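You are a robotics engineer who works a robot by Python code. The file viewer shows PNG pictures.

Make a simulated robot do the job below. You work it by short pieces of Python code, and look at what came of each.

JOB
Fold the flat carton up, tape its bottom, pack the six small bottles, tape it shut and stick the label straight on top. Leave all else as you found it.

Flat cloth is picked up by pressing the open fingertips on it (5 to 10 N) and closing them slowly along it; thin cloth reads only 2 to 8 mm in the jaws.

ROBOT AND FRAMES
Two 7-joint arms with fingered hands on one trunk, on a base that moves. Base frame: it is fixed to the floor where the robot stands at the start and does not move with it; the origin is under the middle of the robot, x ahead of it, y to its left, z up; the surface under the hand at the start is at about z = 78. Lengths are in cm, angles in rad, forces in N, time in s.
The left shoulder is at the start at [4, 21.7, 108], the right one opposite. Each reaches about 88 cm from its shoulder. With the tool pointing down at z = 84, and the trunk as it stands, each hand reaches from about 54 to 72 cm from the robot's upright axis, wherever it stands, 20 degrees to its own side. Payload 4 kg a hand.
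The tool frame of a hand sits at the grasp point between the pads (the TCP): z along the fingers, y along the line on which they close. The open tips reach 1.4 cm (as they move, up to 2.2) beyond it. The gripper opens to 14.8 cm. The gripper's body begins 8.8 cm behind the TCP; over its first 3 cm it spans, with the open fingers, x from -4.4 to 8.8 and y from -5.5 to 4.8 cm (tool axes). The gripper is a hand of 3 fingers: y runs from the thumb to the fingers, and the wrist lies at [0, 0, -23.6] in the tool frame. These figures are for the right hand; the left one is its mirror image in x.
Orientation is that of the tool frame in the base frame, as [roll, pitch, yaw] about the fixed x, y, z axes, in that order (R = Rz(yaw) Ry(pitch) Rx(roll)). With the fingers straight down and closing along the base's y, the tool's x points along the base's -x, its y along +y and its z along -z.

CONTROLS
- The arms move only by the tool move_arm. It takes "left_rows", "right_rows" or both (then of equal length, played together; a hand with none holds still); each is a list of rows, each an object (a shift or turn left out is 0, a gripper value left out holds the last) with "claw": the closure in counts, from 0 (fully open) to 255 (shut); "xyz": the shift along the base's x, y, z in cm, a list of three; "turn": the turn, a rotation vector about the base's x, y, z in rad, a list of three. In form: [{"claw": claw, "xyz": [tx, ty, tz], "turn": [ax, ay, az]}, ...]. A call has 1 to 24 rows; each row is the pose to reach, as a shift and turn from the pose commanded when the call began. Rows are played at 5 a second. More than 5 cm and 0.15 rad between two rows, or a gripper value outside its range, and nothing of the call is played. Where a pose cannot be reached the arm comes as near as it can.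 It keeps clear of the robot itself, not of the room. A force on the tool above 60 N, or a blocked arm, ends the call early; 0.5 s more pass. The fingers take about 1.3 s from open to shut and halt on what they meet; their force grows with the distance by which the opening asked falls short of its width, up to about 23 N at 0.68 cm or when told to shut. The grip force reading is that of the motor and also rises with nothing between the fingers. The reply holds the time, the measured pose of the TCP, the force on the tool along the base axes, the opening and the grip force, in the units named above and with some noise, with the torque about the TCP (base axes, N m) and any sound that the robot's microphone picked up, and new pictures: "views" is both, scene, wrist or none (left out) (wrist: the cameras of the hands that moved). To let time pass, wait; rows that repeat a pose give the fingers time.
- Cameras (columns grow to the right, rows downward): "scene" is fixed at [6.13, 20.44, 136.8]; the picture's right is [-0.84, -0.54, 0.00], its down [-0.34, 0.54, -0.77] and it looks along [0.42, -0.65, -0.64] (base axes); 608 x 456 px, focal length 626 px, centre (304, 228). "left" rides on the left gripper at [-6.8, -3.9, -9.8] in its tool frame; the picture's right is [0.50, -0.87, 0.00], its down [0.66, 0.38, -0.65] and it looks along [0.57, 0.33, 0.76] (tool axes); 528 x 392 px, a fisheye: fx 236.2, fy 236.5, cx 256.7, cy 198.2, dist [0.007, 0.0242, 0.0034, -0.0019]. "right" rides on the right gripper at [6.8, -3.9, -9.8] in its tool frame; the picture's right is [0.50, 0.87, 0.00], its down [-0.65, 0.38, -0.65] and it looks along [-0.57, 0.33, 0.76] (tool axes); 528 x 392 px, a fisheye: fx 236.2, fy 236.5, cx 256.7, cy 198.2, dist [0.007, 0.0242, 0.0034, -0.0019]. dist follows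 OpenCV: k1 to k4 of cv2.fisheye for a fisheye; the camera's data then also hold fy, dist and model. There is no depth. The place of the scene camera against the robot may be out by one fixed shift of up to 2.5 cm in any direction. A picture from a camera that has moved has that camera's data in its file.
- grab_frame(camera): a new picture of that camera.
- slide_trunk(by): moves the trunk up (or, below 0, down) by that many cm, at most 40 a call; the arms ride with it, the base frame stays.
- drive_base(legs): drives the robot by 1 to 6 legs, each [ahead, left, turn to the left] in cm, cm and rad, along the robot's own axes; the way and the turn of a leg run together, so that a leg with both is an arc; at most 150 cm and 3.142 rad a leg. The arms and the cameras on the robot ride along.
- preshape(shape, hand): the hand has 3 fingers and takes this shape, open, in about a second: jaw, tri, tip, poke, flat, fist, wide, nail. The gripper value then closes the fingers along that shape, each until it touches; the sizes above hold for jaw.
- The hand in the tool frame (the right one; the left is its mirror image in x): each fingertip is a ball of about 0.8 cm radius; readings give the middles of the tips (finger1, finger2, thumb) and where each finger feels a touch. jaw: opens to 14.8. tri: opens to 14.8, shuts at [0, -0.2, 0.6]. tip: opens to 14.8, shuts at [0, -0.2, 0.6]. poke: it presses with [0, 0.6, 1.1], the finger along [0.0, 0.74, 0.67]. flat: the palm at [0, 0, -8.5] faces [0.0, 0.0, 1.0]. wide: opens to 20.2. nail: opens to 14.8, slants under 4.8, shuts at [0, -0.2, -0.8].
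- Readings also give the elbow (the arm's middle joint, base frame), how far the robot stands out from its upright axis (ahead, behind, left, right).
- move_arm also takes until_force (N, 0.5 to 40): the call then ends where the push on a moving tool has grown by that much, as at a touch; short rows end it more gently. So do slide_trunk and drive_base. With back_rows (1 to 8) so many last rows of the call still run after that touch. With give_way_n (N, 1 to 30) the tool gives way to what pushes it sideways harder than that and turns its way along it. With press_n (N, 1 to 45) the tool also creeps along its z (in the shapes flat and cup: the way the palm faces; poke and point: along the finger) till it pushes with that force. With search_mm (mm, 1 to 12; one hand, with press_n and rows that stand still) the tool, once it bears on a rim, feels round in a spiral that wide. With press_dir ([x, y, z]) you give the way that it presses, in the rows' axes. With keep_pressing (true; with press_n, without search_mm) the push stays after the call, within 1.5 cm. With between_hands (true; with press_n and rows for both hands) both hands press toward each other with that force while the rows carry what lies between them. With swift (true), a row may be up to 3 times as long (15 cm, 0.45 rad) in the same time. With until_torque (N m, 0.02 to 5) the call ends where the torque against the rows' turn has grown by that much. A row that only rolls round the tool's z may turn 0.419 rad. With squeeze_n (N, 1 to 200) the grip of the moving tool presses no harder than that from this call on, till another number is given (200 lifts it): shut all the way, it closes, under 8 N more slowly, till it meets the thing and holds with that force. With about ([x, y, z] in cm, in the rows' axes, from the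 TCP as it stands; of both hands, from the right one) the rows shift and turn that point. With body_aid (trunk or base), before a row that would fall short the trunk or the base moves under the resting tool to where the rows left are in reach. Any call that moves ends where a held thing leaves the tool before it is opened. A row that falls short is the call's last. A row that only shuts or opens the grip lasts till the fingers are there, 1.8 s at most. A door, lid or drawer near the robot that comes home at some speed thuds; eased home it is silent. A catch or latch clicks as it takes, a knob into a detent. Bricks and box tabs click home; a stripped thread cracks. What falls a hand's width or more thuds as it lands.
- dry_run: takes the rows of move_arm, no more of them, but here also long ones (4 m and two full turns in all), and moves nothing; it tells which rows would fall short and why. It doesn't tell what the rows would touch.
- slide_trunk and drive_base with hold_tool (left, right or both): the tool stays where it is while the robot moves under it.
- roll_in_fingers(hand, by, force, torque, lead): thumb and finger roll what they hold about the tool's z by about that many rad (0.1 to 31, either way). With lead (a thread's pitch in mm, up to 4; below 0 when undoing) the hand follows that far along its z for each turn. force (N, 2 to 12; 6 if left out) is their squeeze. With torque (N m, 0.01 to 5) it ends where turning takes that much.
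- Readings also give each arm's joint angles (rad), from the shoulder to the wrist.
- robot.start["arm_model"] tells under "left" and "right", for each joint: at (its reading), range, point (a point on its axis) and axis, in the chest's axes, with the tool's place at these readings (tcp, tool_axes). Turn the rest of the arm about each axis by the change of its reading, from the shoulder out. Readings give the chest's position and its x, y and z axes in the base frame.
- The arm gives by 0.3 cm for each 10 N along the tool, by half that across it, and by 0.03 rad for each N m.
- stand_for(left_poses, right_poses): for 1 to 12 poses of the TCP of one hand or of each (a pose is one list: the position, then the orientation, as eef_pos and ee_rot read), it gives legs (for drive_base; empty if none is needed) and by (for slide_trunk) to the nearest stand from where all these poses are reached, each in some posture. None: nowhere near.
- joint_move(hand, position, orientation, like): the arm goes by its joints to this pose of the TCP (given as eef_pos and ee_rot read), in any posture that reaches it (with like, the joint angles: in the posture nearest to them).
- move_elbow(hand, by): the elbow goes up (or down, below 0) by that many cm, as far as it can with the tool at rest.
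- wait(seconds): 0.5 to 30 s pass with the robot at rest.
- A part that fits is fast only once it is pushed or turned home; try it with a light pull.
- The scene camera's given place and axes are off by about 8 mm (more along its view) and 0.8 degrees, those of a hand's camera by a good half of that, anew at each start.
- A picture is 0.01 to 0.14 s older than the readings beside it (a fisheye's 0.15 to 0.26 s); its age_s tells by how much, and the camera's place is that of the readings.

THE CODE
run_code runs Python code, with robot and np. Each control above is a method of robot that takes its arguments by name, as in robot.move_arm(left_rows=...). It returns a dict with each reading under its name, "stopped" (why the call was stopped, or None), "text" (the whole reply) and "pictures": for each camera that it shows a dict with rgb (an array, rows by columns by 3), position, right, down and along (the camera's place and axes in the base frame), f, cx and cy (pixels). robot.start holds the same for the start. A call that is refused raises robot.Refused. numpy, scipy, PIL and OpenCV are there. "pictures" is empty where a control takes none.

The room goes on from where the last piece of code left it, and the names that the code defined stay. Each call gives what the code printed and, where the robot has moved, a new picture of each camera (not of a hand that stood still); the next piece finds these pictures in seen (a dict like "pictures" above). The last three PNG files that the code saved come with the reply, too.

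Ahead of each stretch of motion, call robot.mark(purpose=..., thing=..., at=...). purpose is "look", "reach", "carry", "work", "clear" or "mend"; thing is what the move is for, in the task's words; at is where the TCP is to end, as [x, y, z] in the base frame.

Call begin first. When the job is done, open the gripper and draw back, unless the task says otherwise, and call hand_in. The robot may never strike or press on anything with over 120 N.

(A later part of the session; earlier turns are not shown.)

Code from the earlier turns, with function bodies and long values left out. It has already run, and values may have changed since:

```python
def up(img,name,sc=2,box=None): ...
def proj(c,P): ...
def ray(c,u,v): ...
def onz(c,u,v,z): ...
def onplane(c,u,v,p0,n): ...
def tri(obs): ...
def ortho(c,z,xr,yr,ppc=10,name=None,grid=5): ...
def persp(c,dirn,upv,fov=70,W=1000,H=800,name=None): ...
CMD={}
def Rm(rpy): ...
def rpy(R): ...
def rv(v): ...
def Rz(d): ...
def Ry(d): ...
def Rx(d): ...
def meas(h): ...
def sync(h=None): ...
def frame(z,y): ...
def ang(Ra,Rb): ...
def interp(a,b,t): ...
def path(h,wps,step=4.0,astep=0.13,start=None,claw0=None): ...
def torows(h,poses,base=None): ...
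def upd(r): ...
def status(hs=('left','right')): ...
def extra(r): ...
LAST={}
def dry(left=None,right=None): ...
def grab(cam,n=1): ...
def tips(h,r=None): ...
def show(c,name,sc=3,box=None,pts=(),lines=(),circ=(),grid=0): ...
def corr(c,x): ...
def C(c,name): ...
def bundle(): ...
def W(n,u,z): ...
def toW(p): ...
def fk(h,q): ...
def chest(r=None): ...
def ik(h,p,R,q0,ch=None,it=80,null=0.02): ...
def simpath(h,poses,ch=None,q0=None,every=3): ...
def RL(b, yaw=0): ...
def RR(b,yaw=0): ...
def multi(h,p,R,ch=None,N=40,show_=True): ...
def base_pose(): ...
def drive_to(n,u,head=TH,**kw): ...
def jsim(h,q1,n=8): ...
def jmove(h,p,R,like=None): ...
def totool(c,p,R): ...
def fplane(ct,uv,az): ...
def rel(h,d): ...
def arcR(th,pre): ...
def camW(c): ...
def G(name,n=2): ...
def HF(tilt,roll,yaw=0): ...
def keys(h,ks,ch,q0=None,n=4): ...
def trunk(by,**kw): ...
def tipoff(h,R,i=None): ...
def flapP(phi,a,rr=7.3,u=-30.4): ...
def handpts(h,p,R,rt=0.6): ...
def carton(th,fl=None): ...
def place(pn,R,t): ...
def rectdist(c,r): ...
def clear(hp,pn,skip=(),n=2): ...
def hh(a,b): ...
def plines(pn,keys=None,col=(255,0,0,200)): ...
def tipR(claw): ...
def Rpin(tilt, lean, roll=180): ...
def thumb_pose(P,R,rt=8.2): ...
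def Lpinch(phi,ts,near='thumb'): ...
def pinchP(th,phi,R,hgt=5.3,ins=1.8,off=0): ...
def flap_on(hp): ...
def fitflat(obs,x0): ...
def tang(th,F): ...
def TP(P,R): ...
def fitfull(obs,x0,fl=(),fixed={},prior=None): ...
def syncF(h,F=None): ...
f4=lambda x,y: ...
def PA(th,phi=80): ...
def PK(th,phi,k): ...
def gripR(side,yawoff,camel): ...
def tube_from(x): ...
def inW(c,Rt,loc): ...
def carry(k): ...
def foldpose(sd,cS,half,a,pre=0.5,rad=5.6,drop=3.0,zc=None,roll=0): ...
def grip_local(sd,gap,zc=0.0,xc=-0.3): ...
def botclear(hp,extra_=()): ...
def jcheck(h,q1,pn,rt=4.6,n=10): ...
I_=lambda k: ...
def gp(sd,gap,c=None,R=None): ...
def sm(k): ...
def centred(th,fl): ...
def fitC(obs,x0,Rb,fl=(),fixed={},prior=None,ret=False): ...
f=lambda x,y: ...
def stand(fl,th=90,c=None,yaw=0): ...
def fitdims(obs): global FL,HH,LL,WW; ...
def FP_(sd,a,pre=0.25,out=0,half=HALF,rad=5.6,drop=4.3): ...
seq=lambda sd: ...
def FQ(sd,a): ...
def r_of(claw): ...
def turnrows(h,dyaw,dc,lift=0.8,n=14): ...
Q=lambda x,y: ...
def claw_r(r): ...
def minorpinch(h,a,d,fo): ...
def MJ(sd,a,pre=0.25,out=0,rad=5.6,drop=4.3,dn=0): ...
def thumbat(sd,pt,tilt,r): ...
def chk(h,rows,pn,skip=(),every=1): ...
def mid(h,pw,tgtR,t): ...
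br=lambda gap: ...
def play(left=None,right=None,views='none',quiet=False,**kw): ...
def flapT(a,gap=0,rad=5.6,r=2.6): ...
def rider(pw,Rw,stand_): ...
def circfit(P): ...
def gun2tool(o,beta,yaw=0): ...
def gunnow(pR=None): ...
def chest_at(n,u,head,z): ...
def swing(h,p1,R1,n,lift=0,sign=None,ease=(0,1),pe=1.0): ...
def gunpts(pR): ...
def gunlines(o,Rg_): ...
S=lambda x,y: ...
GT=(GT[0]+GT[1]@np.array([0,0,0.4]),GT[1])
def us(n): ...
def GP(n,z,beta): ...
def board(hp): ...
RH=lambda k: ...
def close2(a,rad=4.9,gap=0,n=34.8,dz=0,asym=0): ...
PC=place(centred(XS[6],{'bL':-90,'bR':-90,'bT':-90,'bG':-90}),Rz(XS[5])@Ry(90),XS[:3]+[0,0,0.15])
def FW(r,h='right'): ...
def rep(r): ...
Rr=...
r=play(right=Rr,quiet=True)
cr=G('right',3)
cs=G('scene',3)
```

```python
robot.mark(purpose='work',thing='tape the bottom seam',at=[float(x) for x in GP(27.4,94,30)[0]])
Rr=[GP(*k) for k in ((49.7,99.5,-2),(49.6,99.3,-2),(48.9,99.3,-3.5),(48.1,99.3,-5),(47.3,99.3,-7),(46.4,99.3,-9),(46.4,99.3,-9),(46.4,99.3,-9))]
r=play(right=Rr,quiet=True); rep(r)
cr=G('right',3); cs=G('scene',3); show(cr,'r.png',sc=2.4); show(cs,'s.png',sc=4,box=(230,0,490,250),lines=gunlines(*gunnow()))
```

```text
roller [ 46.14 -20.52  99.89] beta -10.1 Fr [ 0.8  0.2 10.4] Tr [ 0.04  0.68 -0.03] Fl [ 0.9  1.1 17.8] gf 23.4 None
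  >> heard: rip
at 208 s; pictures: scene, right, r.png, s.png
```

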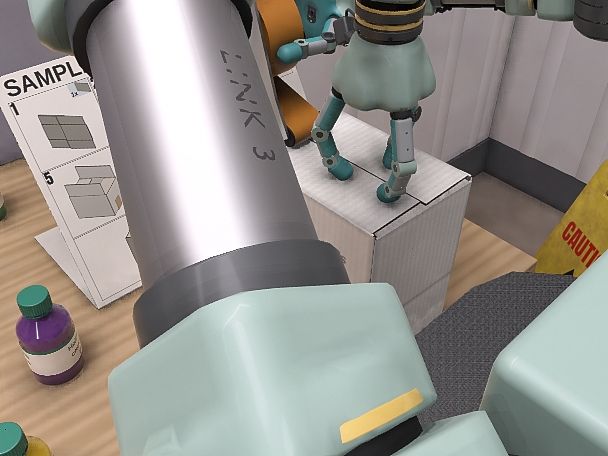

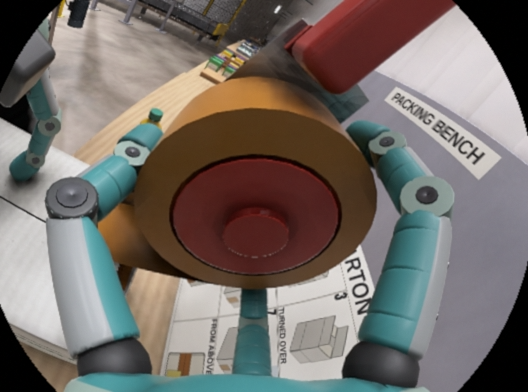

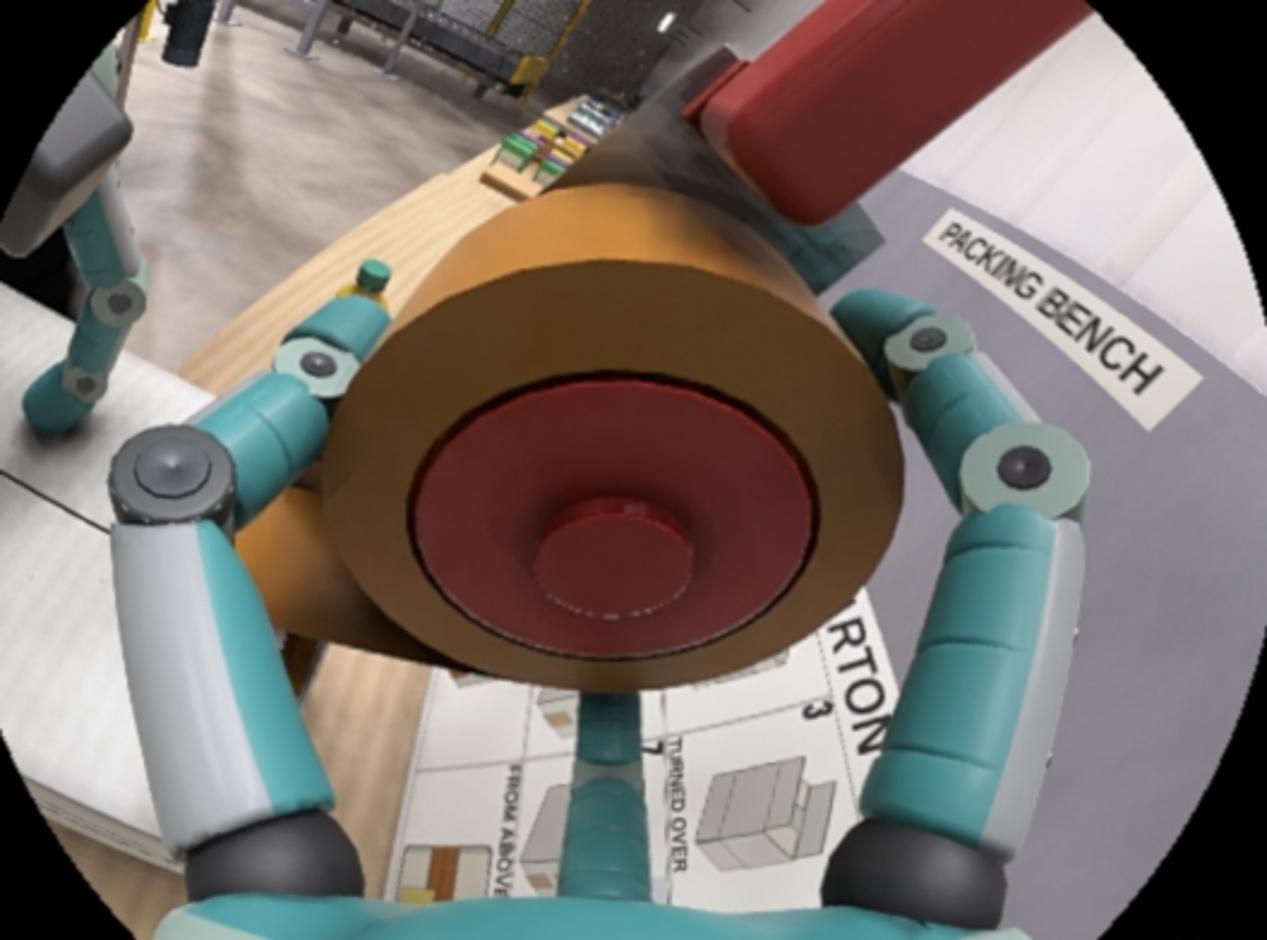

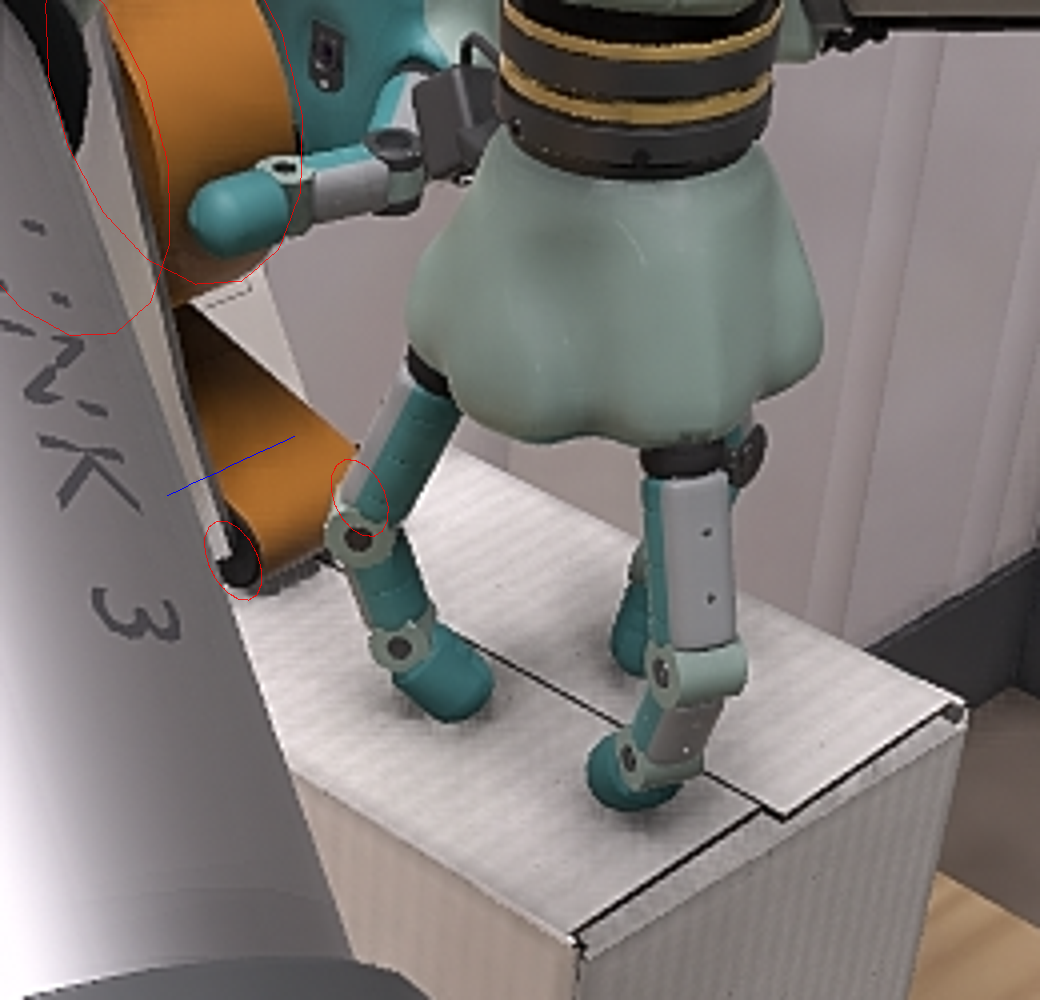

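```python
def anchor(n,uedge,ztop,pre,tilt=55,r=1.5,inset=1.3):
    R=HF(tilt,90,270)
    return (W(n,uedge-inset,ztop+0.95-pre)-R@np.array([0,r/2,0.6]),R,claw_r(r))
A2=lambda pre: anchor(35.5,-13.28,99.31,pre)
Lr=path('left',[(rel('left',(0,0.2,1.6)),None,None,2),(A2(-2.0)[0],A2(0)[1],A2(0)[2],7),(*A2(0),2),(*A2(0.7),2)]); Lr+=[Lr[-1]]*2
print([hh(handpts('left',a[0],a[1],r_of(a[2])),RH(CMD['right'])) [0] for a in Lr],[clear(handpts('left',a[0],a[1],r_of(a[2])),PC,(),1)[0][0] for a in Lr])
for k in (GP(40,99.9,10),GP(35,99.9,30),GP(29,99.9,55)):
    hp=handpts('left',*A2(0)[:2],1.5); print(min(c[1]-r for c,r,nm in hp),hh(hp,handpts('right',k[0],k[1],5.8)))
d=dry(Lr)
if 'every row is in reach' in d['text']:
    robot.mark(purpose='reach',thing='steady the carton beside the seam',at=[float(x) for x in A2(0)[0]])
    r=play(left=Lr); rep(r)
    cl=G('left',3); cs=G('scene',3); show(cl,'l.png',sc=2.4); show(cs,'s.png',sc=4,box=(230,0,490,250))
```

```text
[3.2, 3.6, 4.0, 4.4, 4.8, 5.5, 6.3, 7.2, 7.6, 7.9, 7.7, 7.6, 7.6, 7.6, 7.6, 7.6] [-0.2, 0.6, 0.6, 0.7, 0.8, 0.9, 1.1, 1.3, 1.6, 1.8, 0.8, -0.2, -0.5, -0.9, -0.9, -0.9]
-16.82054698178985 (5.0, 'th0', 'th2')
-16.82054698178985 (5.8, 'th1', 'th2')
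-16.82054698178985 (7.7, 'th0', 'fb2')
every row is in reach
left fingertips at the last pose, as now bent (base frame): [[34.0, -22.2, 99.3], [29.0, -21.0, 99.0], [30.8, -24.1, 102.7]]
   > left_mean force: [0.16, 0.22, 6.58]
   > left_touch: [[-1.4, 1.15, 1.06], [1.36, 1.18, 1.09], -]
   > right_mean force: [0.58, -0.29, 5.11]
   > right_touch: [[4.81, 2.9, 0.64], [-4.23, 2.69, 0.59], [0.15, -5.4, 0.62]]
   > left joints allow a turn about the tool's z of: [4.363, -4.014]
   > heard: rip
left p [ 31.12 -21.94 100.81] z [-0.18 -0.8  -0.57] y [ 0.13  0.55 -0.82] F [0.4, -0.9, 7.9] T [-0.02, 0.0, 0.01] gap 1.31 gf 0.1 q [1.761, 0.475, -1.82, 2.117, -1.758, 0.442, 0.042] err 0.40 0.008
roller [ 46.05 -20.68  99.67] beta -10.2 Fr [ 0.6 -0.2  9. ] Tr [0.   0.62 0.02] Fl [0.1 0.3 6.6] gf 23.8 None
  >> heard: rip
at 212 s; pictures: scene, left, l.png, s.png
```

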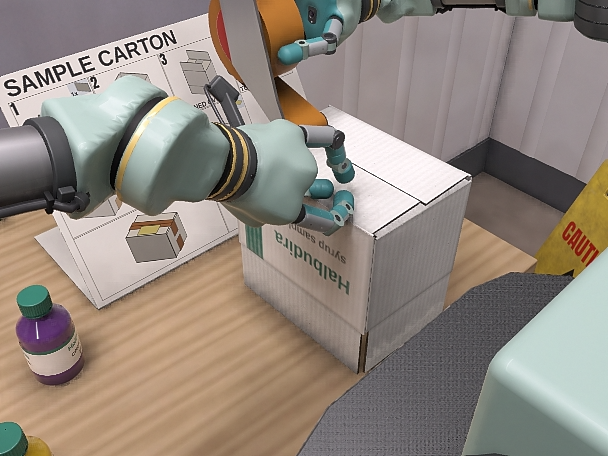

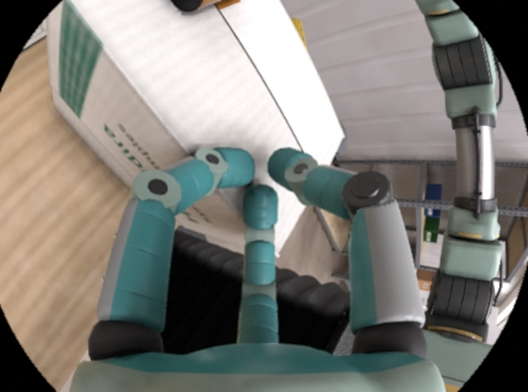

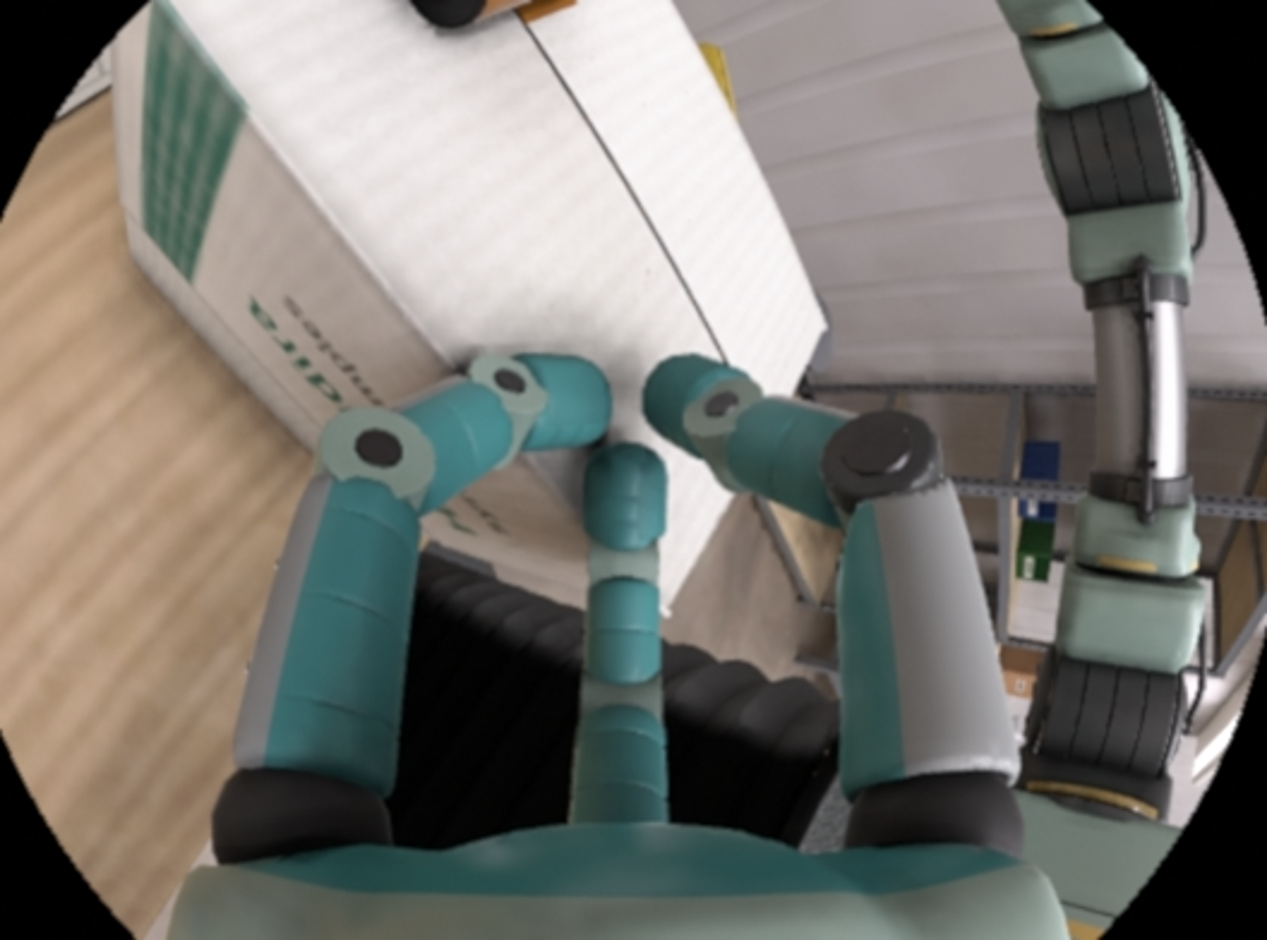

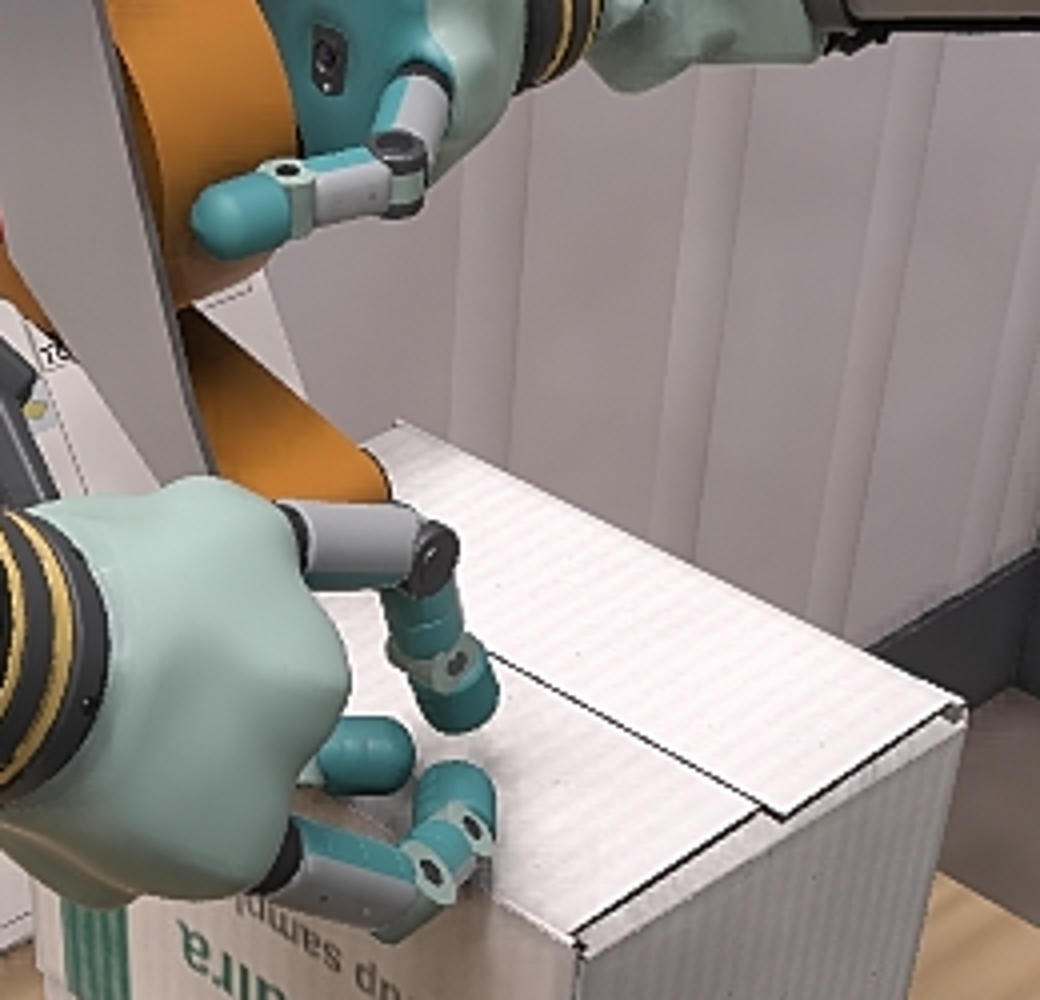

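```python
robot.mark(purpose='work',thing='tape the bottom seam',at=[float(x) for x in GP(27.4,94,30)[0]])
Lr=path('left',[(*A2(1.4),2)])
Rr=[GP(n,99.2,b) for n,b in zip(np.linspace(45.6,39.5,8),np.linspace(-6,20,8))]; Rr+=[Rr[-1]]*2
r=play(left=Lr,right=Rr,quiet=True); rep(r)
cl=G('left',3); cs=G('scene',3); show(cl,'l.png',sc=2.4); show(cs,'s.png',sc=4,box=(230,0,490,250))
print(toW(tips('left')).round(2))
```

```text
roller [ 39.17 -20.57  99.74] beta 20.2 Fr [ 1.3  0.2 13.3] Tr [-0.08 -0.01  0.  ] Fl [ 0.2 -0.4 24.7] gf 22.5 None
  >> heard: rip
[[ 36.57 -14.57 100.41]
 [ 34.26 -14.68 100.51]
 [ 35.41 -15.88 102.16]]
at 214 s; pictures: scene, right, l.png, s.png
```

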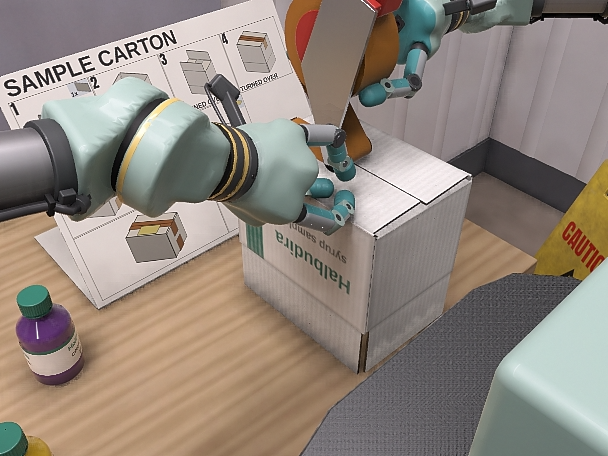

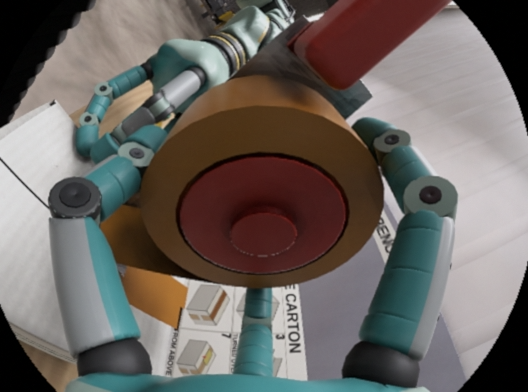

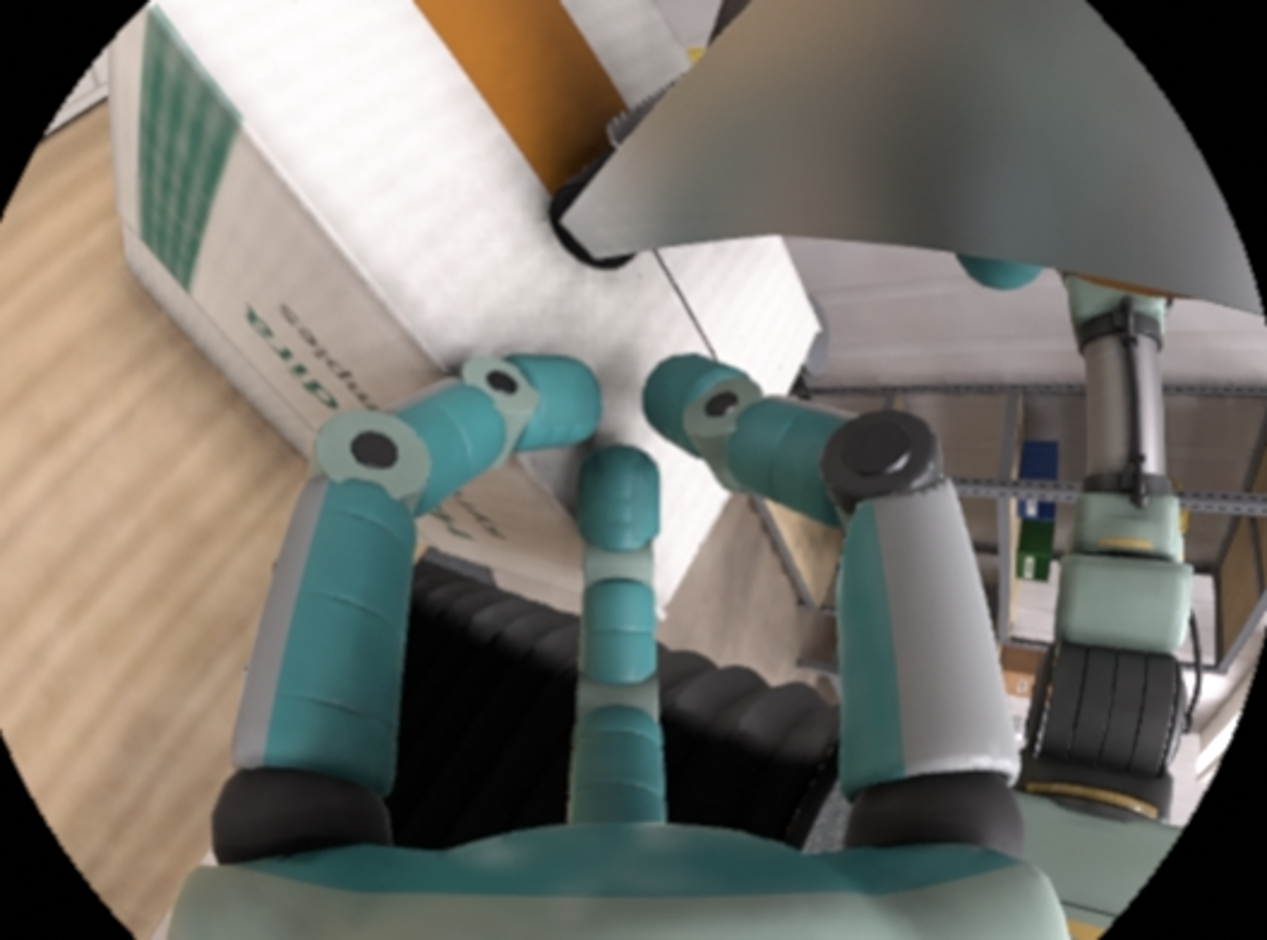

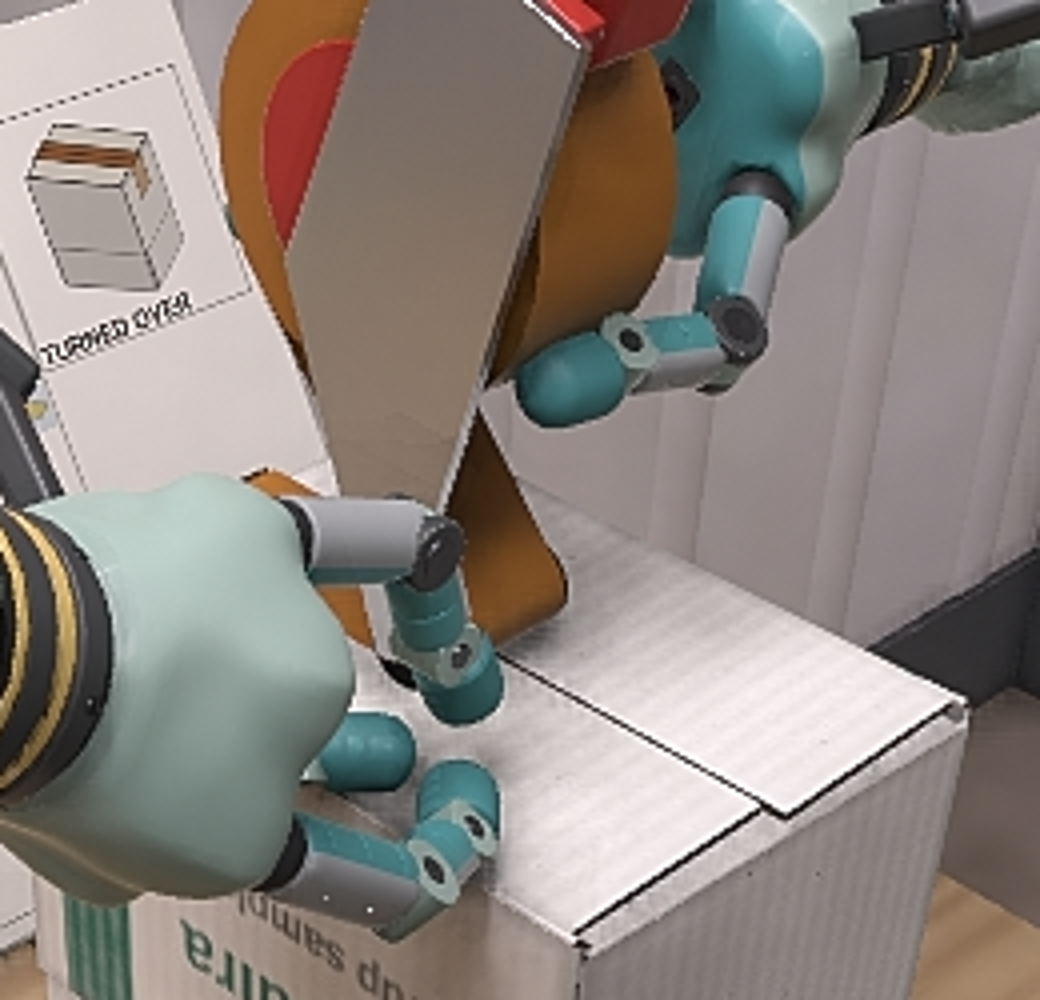

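```python
before={h:meas(h) for h in ('left','right')}; cmd0=dict(CMD)
r=robot.drive_base(legs=[[-15,0,0]],hold_tool='both'); upd(r); extra(r); rep(r)
for h in before: print(h,toW(meas(h)[0]-before[h][0]).round(2),ang(meas(h)[1],before[h][1]))
b,hd=base_pose(); print(toW(b),np.degrees(hd)); print(r['text'][-400:])
```

```text
> left_touch: [[-1.73, 1.48, 1.16], [1.9, 1.43, 1.17], -]
   > right_touch: [[4.72, 3.03, 0.63], [-4.21, 2.7, 0.59], [0.1, -5.11, 0.65]]
   > heard: rip
roller [ 39.09 -20.52  99.65] beta 19.5 Fr [-1.6 -0.5 10.3] Tr [-0.07  0.34  0.01] Fl [-0.3  1.5 24.8] gf 23.2 None
  >> heard: rip
left [ 0.09  0.29 -0.02] 0.008806351803158745
right [ 0.07  0.05 -0.11] 0.013290380550792557
[-19.    -2.99   0.  ] -13.464508185574346
.7, 0.59], [0.1, -5.11, 0.65]]
right_joint angles: [1.539, 0.745, -1.618, 0.991, -0.431, 1.59, 2.03]
right_elbow: [1.85, -49.07, 113.78]
trunk travel left (down, up): [-31.9, 18.6]
robot x, y, heading: [-19.19, 1.36, -0.235]
stands out: [68.1, 27.6, 38.5, 50.7]
chest position: [-19.34, 1.63, 114.75]
chest axes: [[0.9722, -0.234, -0.0015], [0.234, 0.9722, 0.0002], [0.0014, -0.0005, 1.0]]
heard: rip
at 219 s; pictures: scene, left
```

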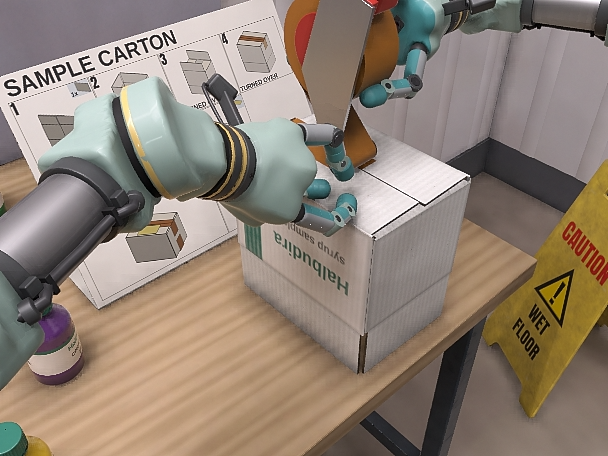

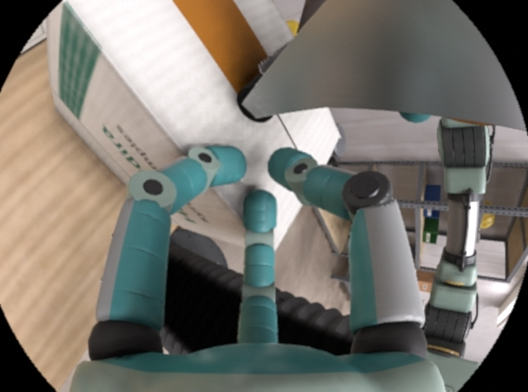

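```python
GT=(GT[0]+GT[1]@np.array([0.45,0,0]),GT[1])
print(gunnow(CMD['right'])[0])
ns=np.linspace(38.5,29.3,12); bs=np.linspace(23,58,12)
Rr=[GP(n,99.62+0.08*(b-20)/38,b) for n,b in zip(ns,bs)]; Rr+=[Rr[-1]]*2
rest=[GP(27.7,99,60),GP(27.7,94,58),GP(27.7,94,25)]
d=dry(None,Rr+rest)
print(min(hh(handpts('left',*meas('left'),1.6),handpts('right',k[0],k[1],5.8)) for k in Rr+rest))
if 'every row is in reach' in d['text']:
    r=play(right=Rr,quiet=True); rep(r)
    cl=G('left',3); cs=G('scene',3); show(cl,'l.png',sc=2.4); show(cs,'s.png',sc=3,box=(230,0,600,330),lines=gunlines(*gunnow())+plines(PC,['bT','bG','L']))
```

```text
[ 39.35 -20.7   99.62]
every row is in reach
right fingertips at the last pose, as now bent (base frame): [[22.8, -25.4, 112.5], [28.3, -26.6, 104.4], [18.9, -24.4, 102.9]]
(2.7, 'th2', 'fb2')
roller [ 29.13 -20.56 100.13] beta 58.4 Fr [0.2 0.2 6.9] Tr [-0.05 -0.59  0.01] Fl [-0.2  0.3  2.8] gf 22.9 None
  >> heard: rip, rip
at 222 s; pictures: scene, right, l.png, s.png
```

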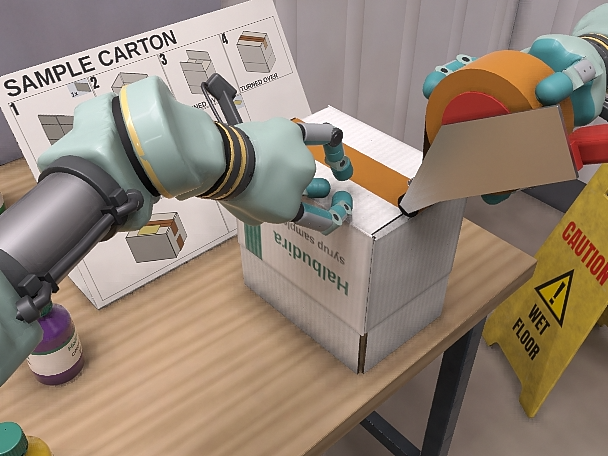

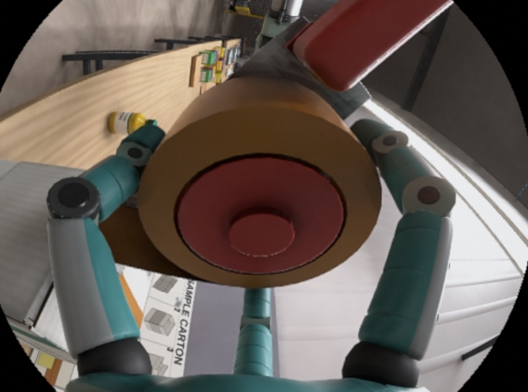

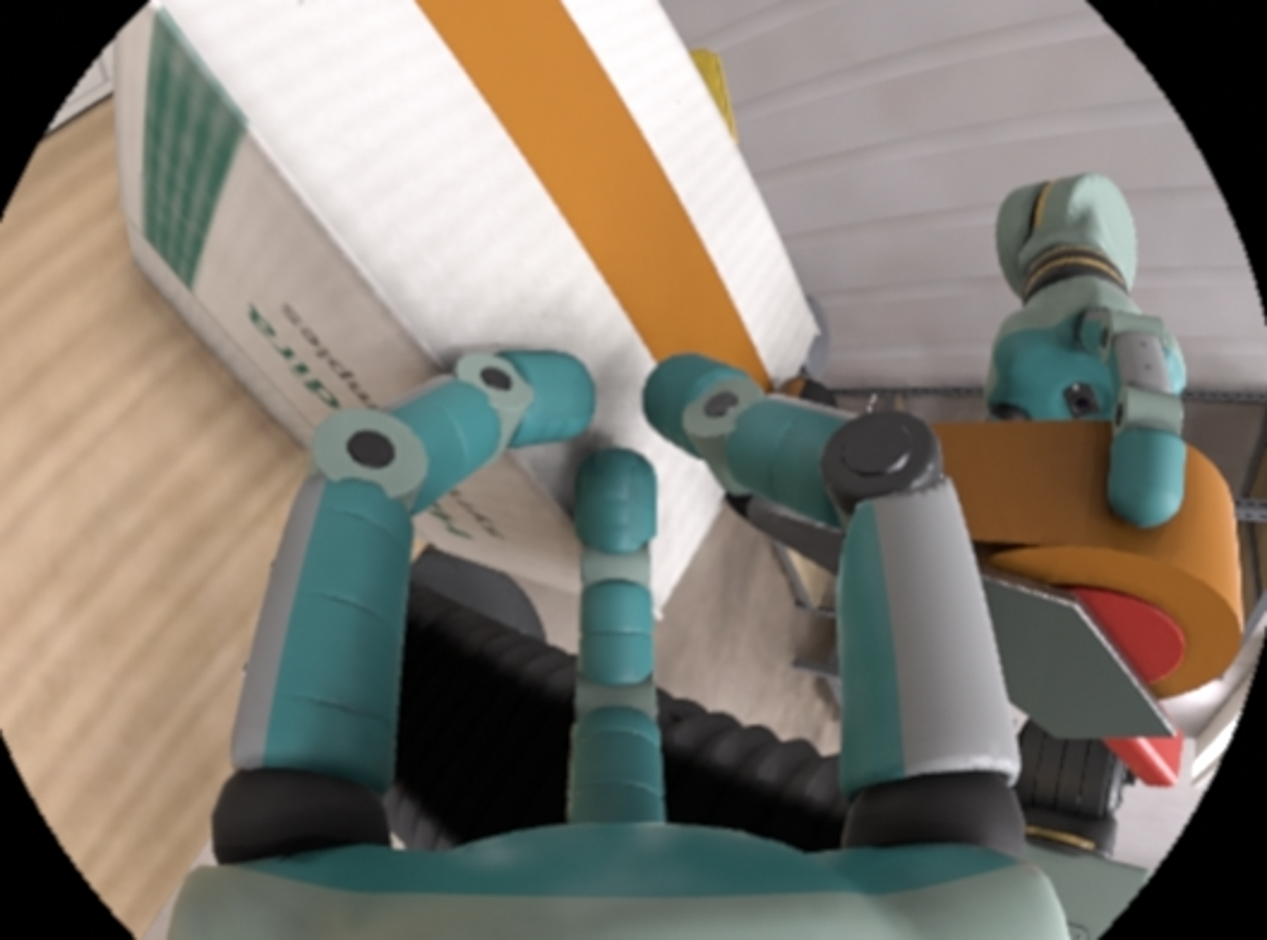

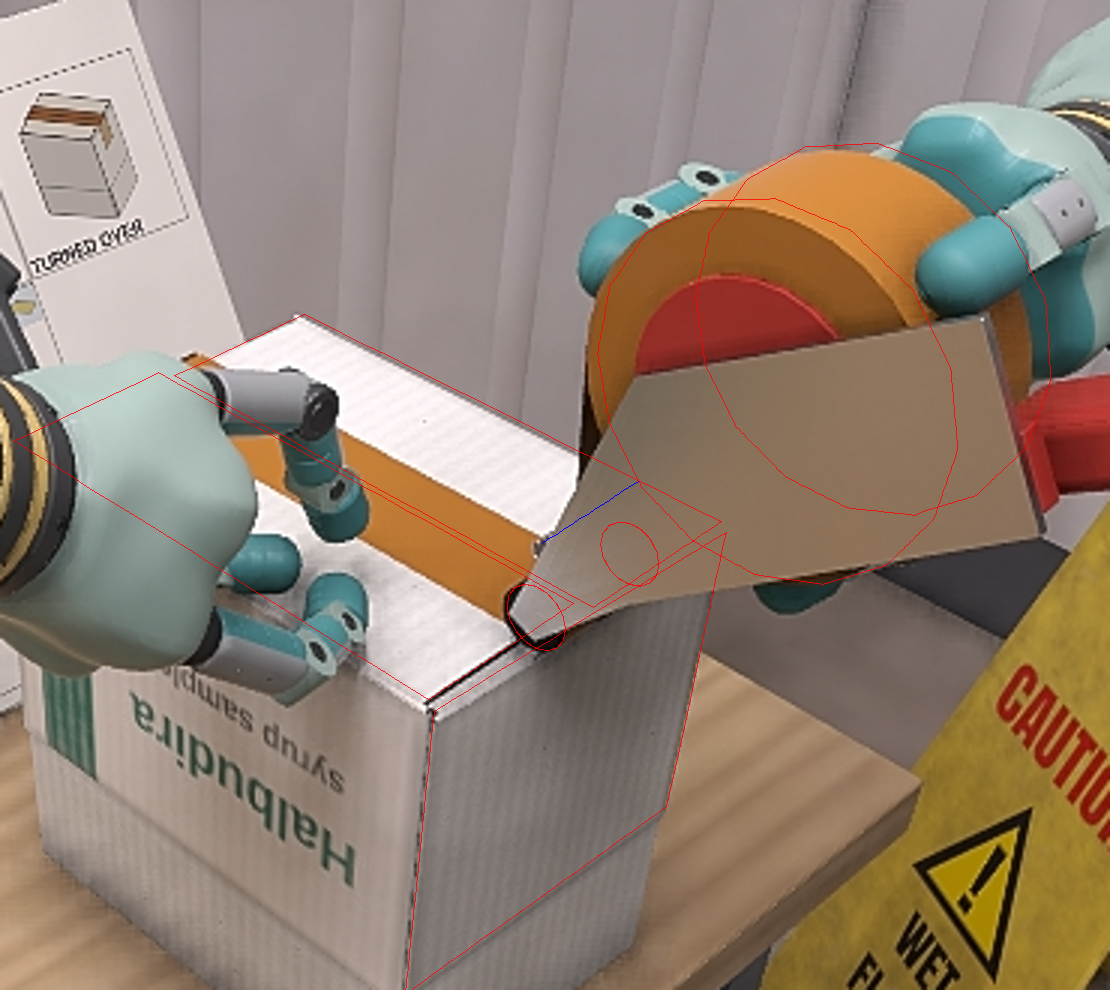

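```python
r=LAST['r']
for h in ('left','right'):
    old=CMD[h]; syncF(h,r[h+'_mean force']); print(h,toW(CMD[h][0]-old[0]).round(2),np.degrees(ang(CMD[h][1],old[1])))
o,Rg_=gunnow(CMD['right']); print(o,np.degrees(np.arctan2(-Rg_[0,0],Rg_[2,0])))
z0=o[2]-0.1
Lr=path('left',[(rel('left',(0,-0.1,-0.65)),None,None,2)])
K=np.array([28.7,z0-0.85]); Rr=[GP(o[0],z0,58.5),GP(28.9,z0,59)]
for a in (15,35,55,75,90):
    Rr.append(GP(K[0]-0.95*np.sin(np.radians(a)),K[1]+0.85*np.cos(np.radians(a))-0.15*np.sin(np.radians(a)),60))
Rr+=[GP(27.75,98.1,60),GP(27.75,97.4,60)]; Rr+=[Rr[-1]]*3
r=play(left=Lr,right=Rr,quiet=True); rep(r)
cs=G('scene',3); show(cs,'s.png',sc=3,box=(230,0,600,330),lines=gunlines(*gunnow())+plines(PC,['L']))
```

```text
left [0.03 0.22 1.3 ] 1.0166375737924755
right [-0.24  0.1   0.35] 0.6822971467139461
[ 28.94 -20.55  99.98] 57.35965755533776
roller [ 27.71 -20.5   97.45] beta 60.1 Fr [ 0.1  0.  -0. ] Tr [-0.01 -0.08 -0.04] Fl [ 1.4 -0.3 13.2] gf 23.2 None
at 225 s; pictures: scene, right, s.png
```

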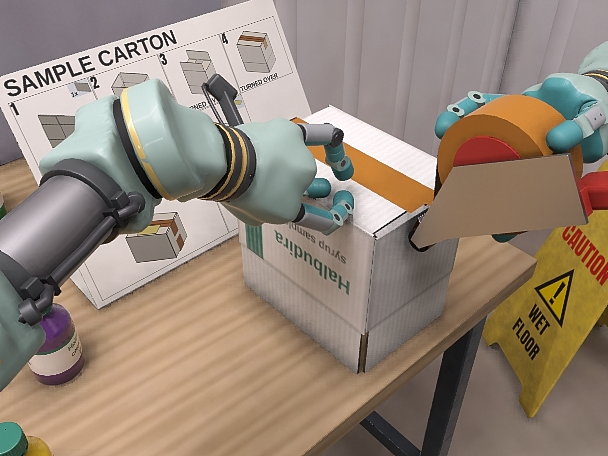

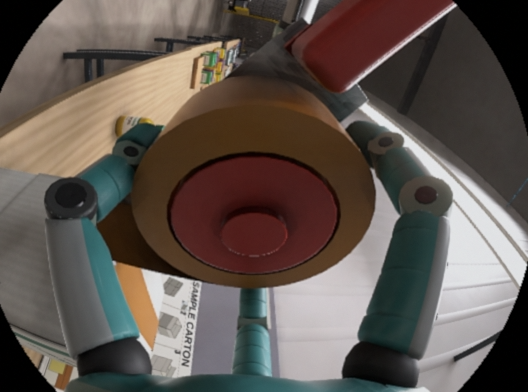

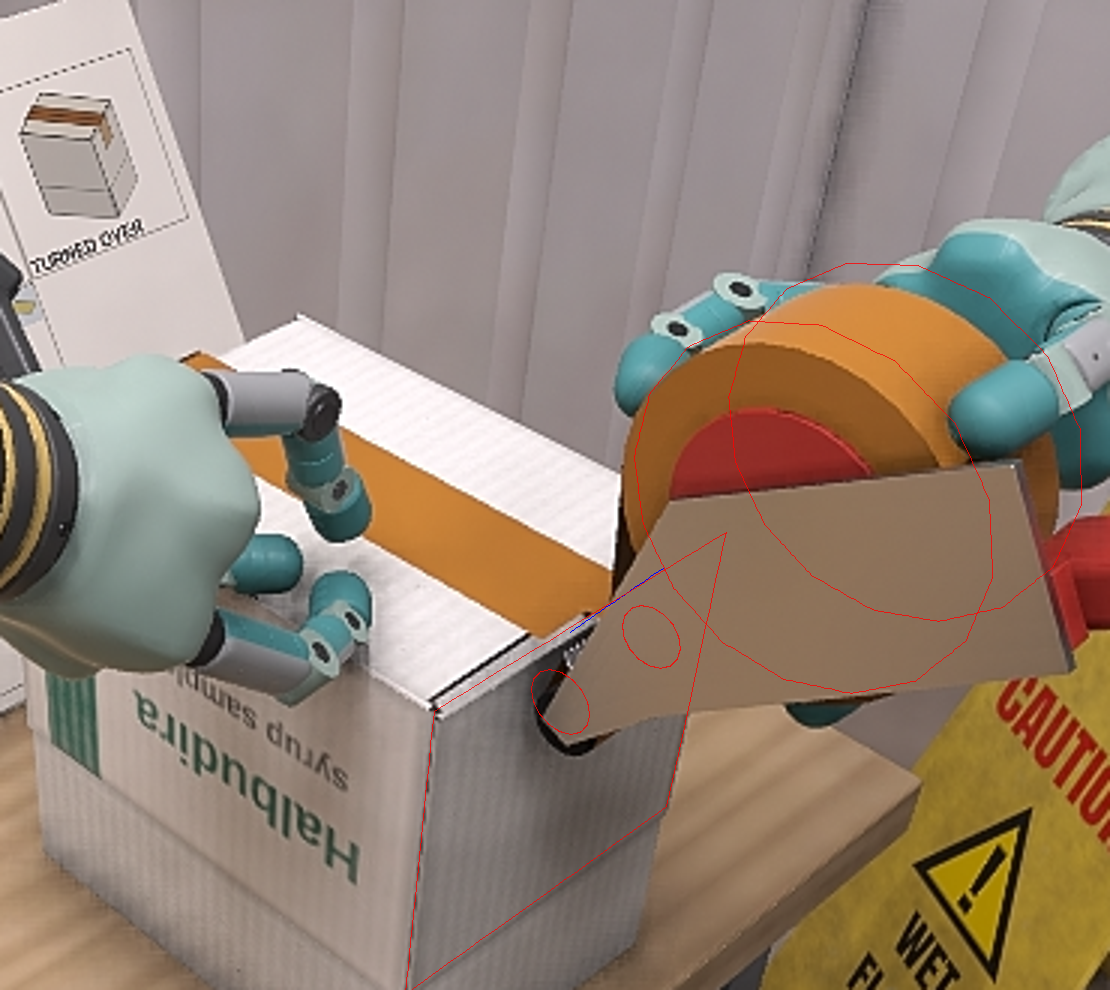

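```python
cs=G('scene',5); cl=G('left',4); cr=G('right',4)
show(cs,'s.png',sc=12,box=(375,170,465,260)); show(cl,'l.png',sc=6,box=(260,100,440,280)); show(cr,'r.png',sc=5,box=(0,170,220,392))
print(LAST['r']['text'][-300:])
```

```text
ow a turn about the tool's z of: [2.094, -5.061]
trunk travel left (down, up): [-31.9, 18.6]
robot x, y, heading: [-19.19, 1.35, -0.235]
stands out: [64.3, 27.6, 38.5, 62.6]
chest position: [-19.13, 1.46, 114.77]
chest axes: [[0.9722, -0.234, -0.0034], [0.234, 0.9722, 0.0014], [0.003, -0.0022, 1.0]]
at 225 s; pictures: s.png, l.png, r.png
```

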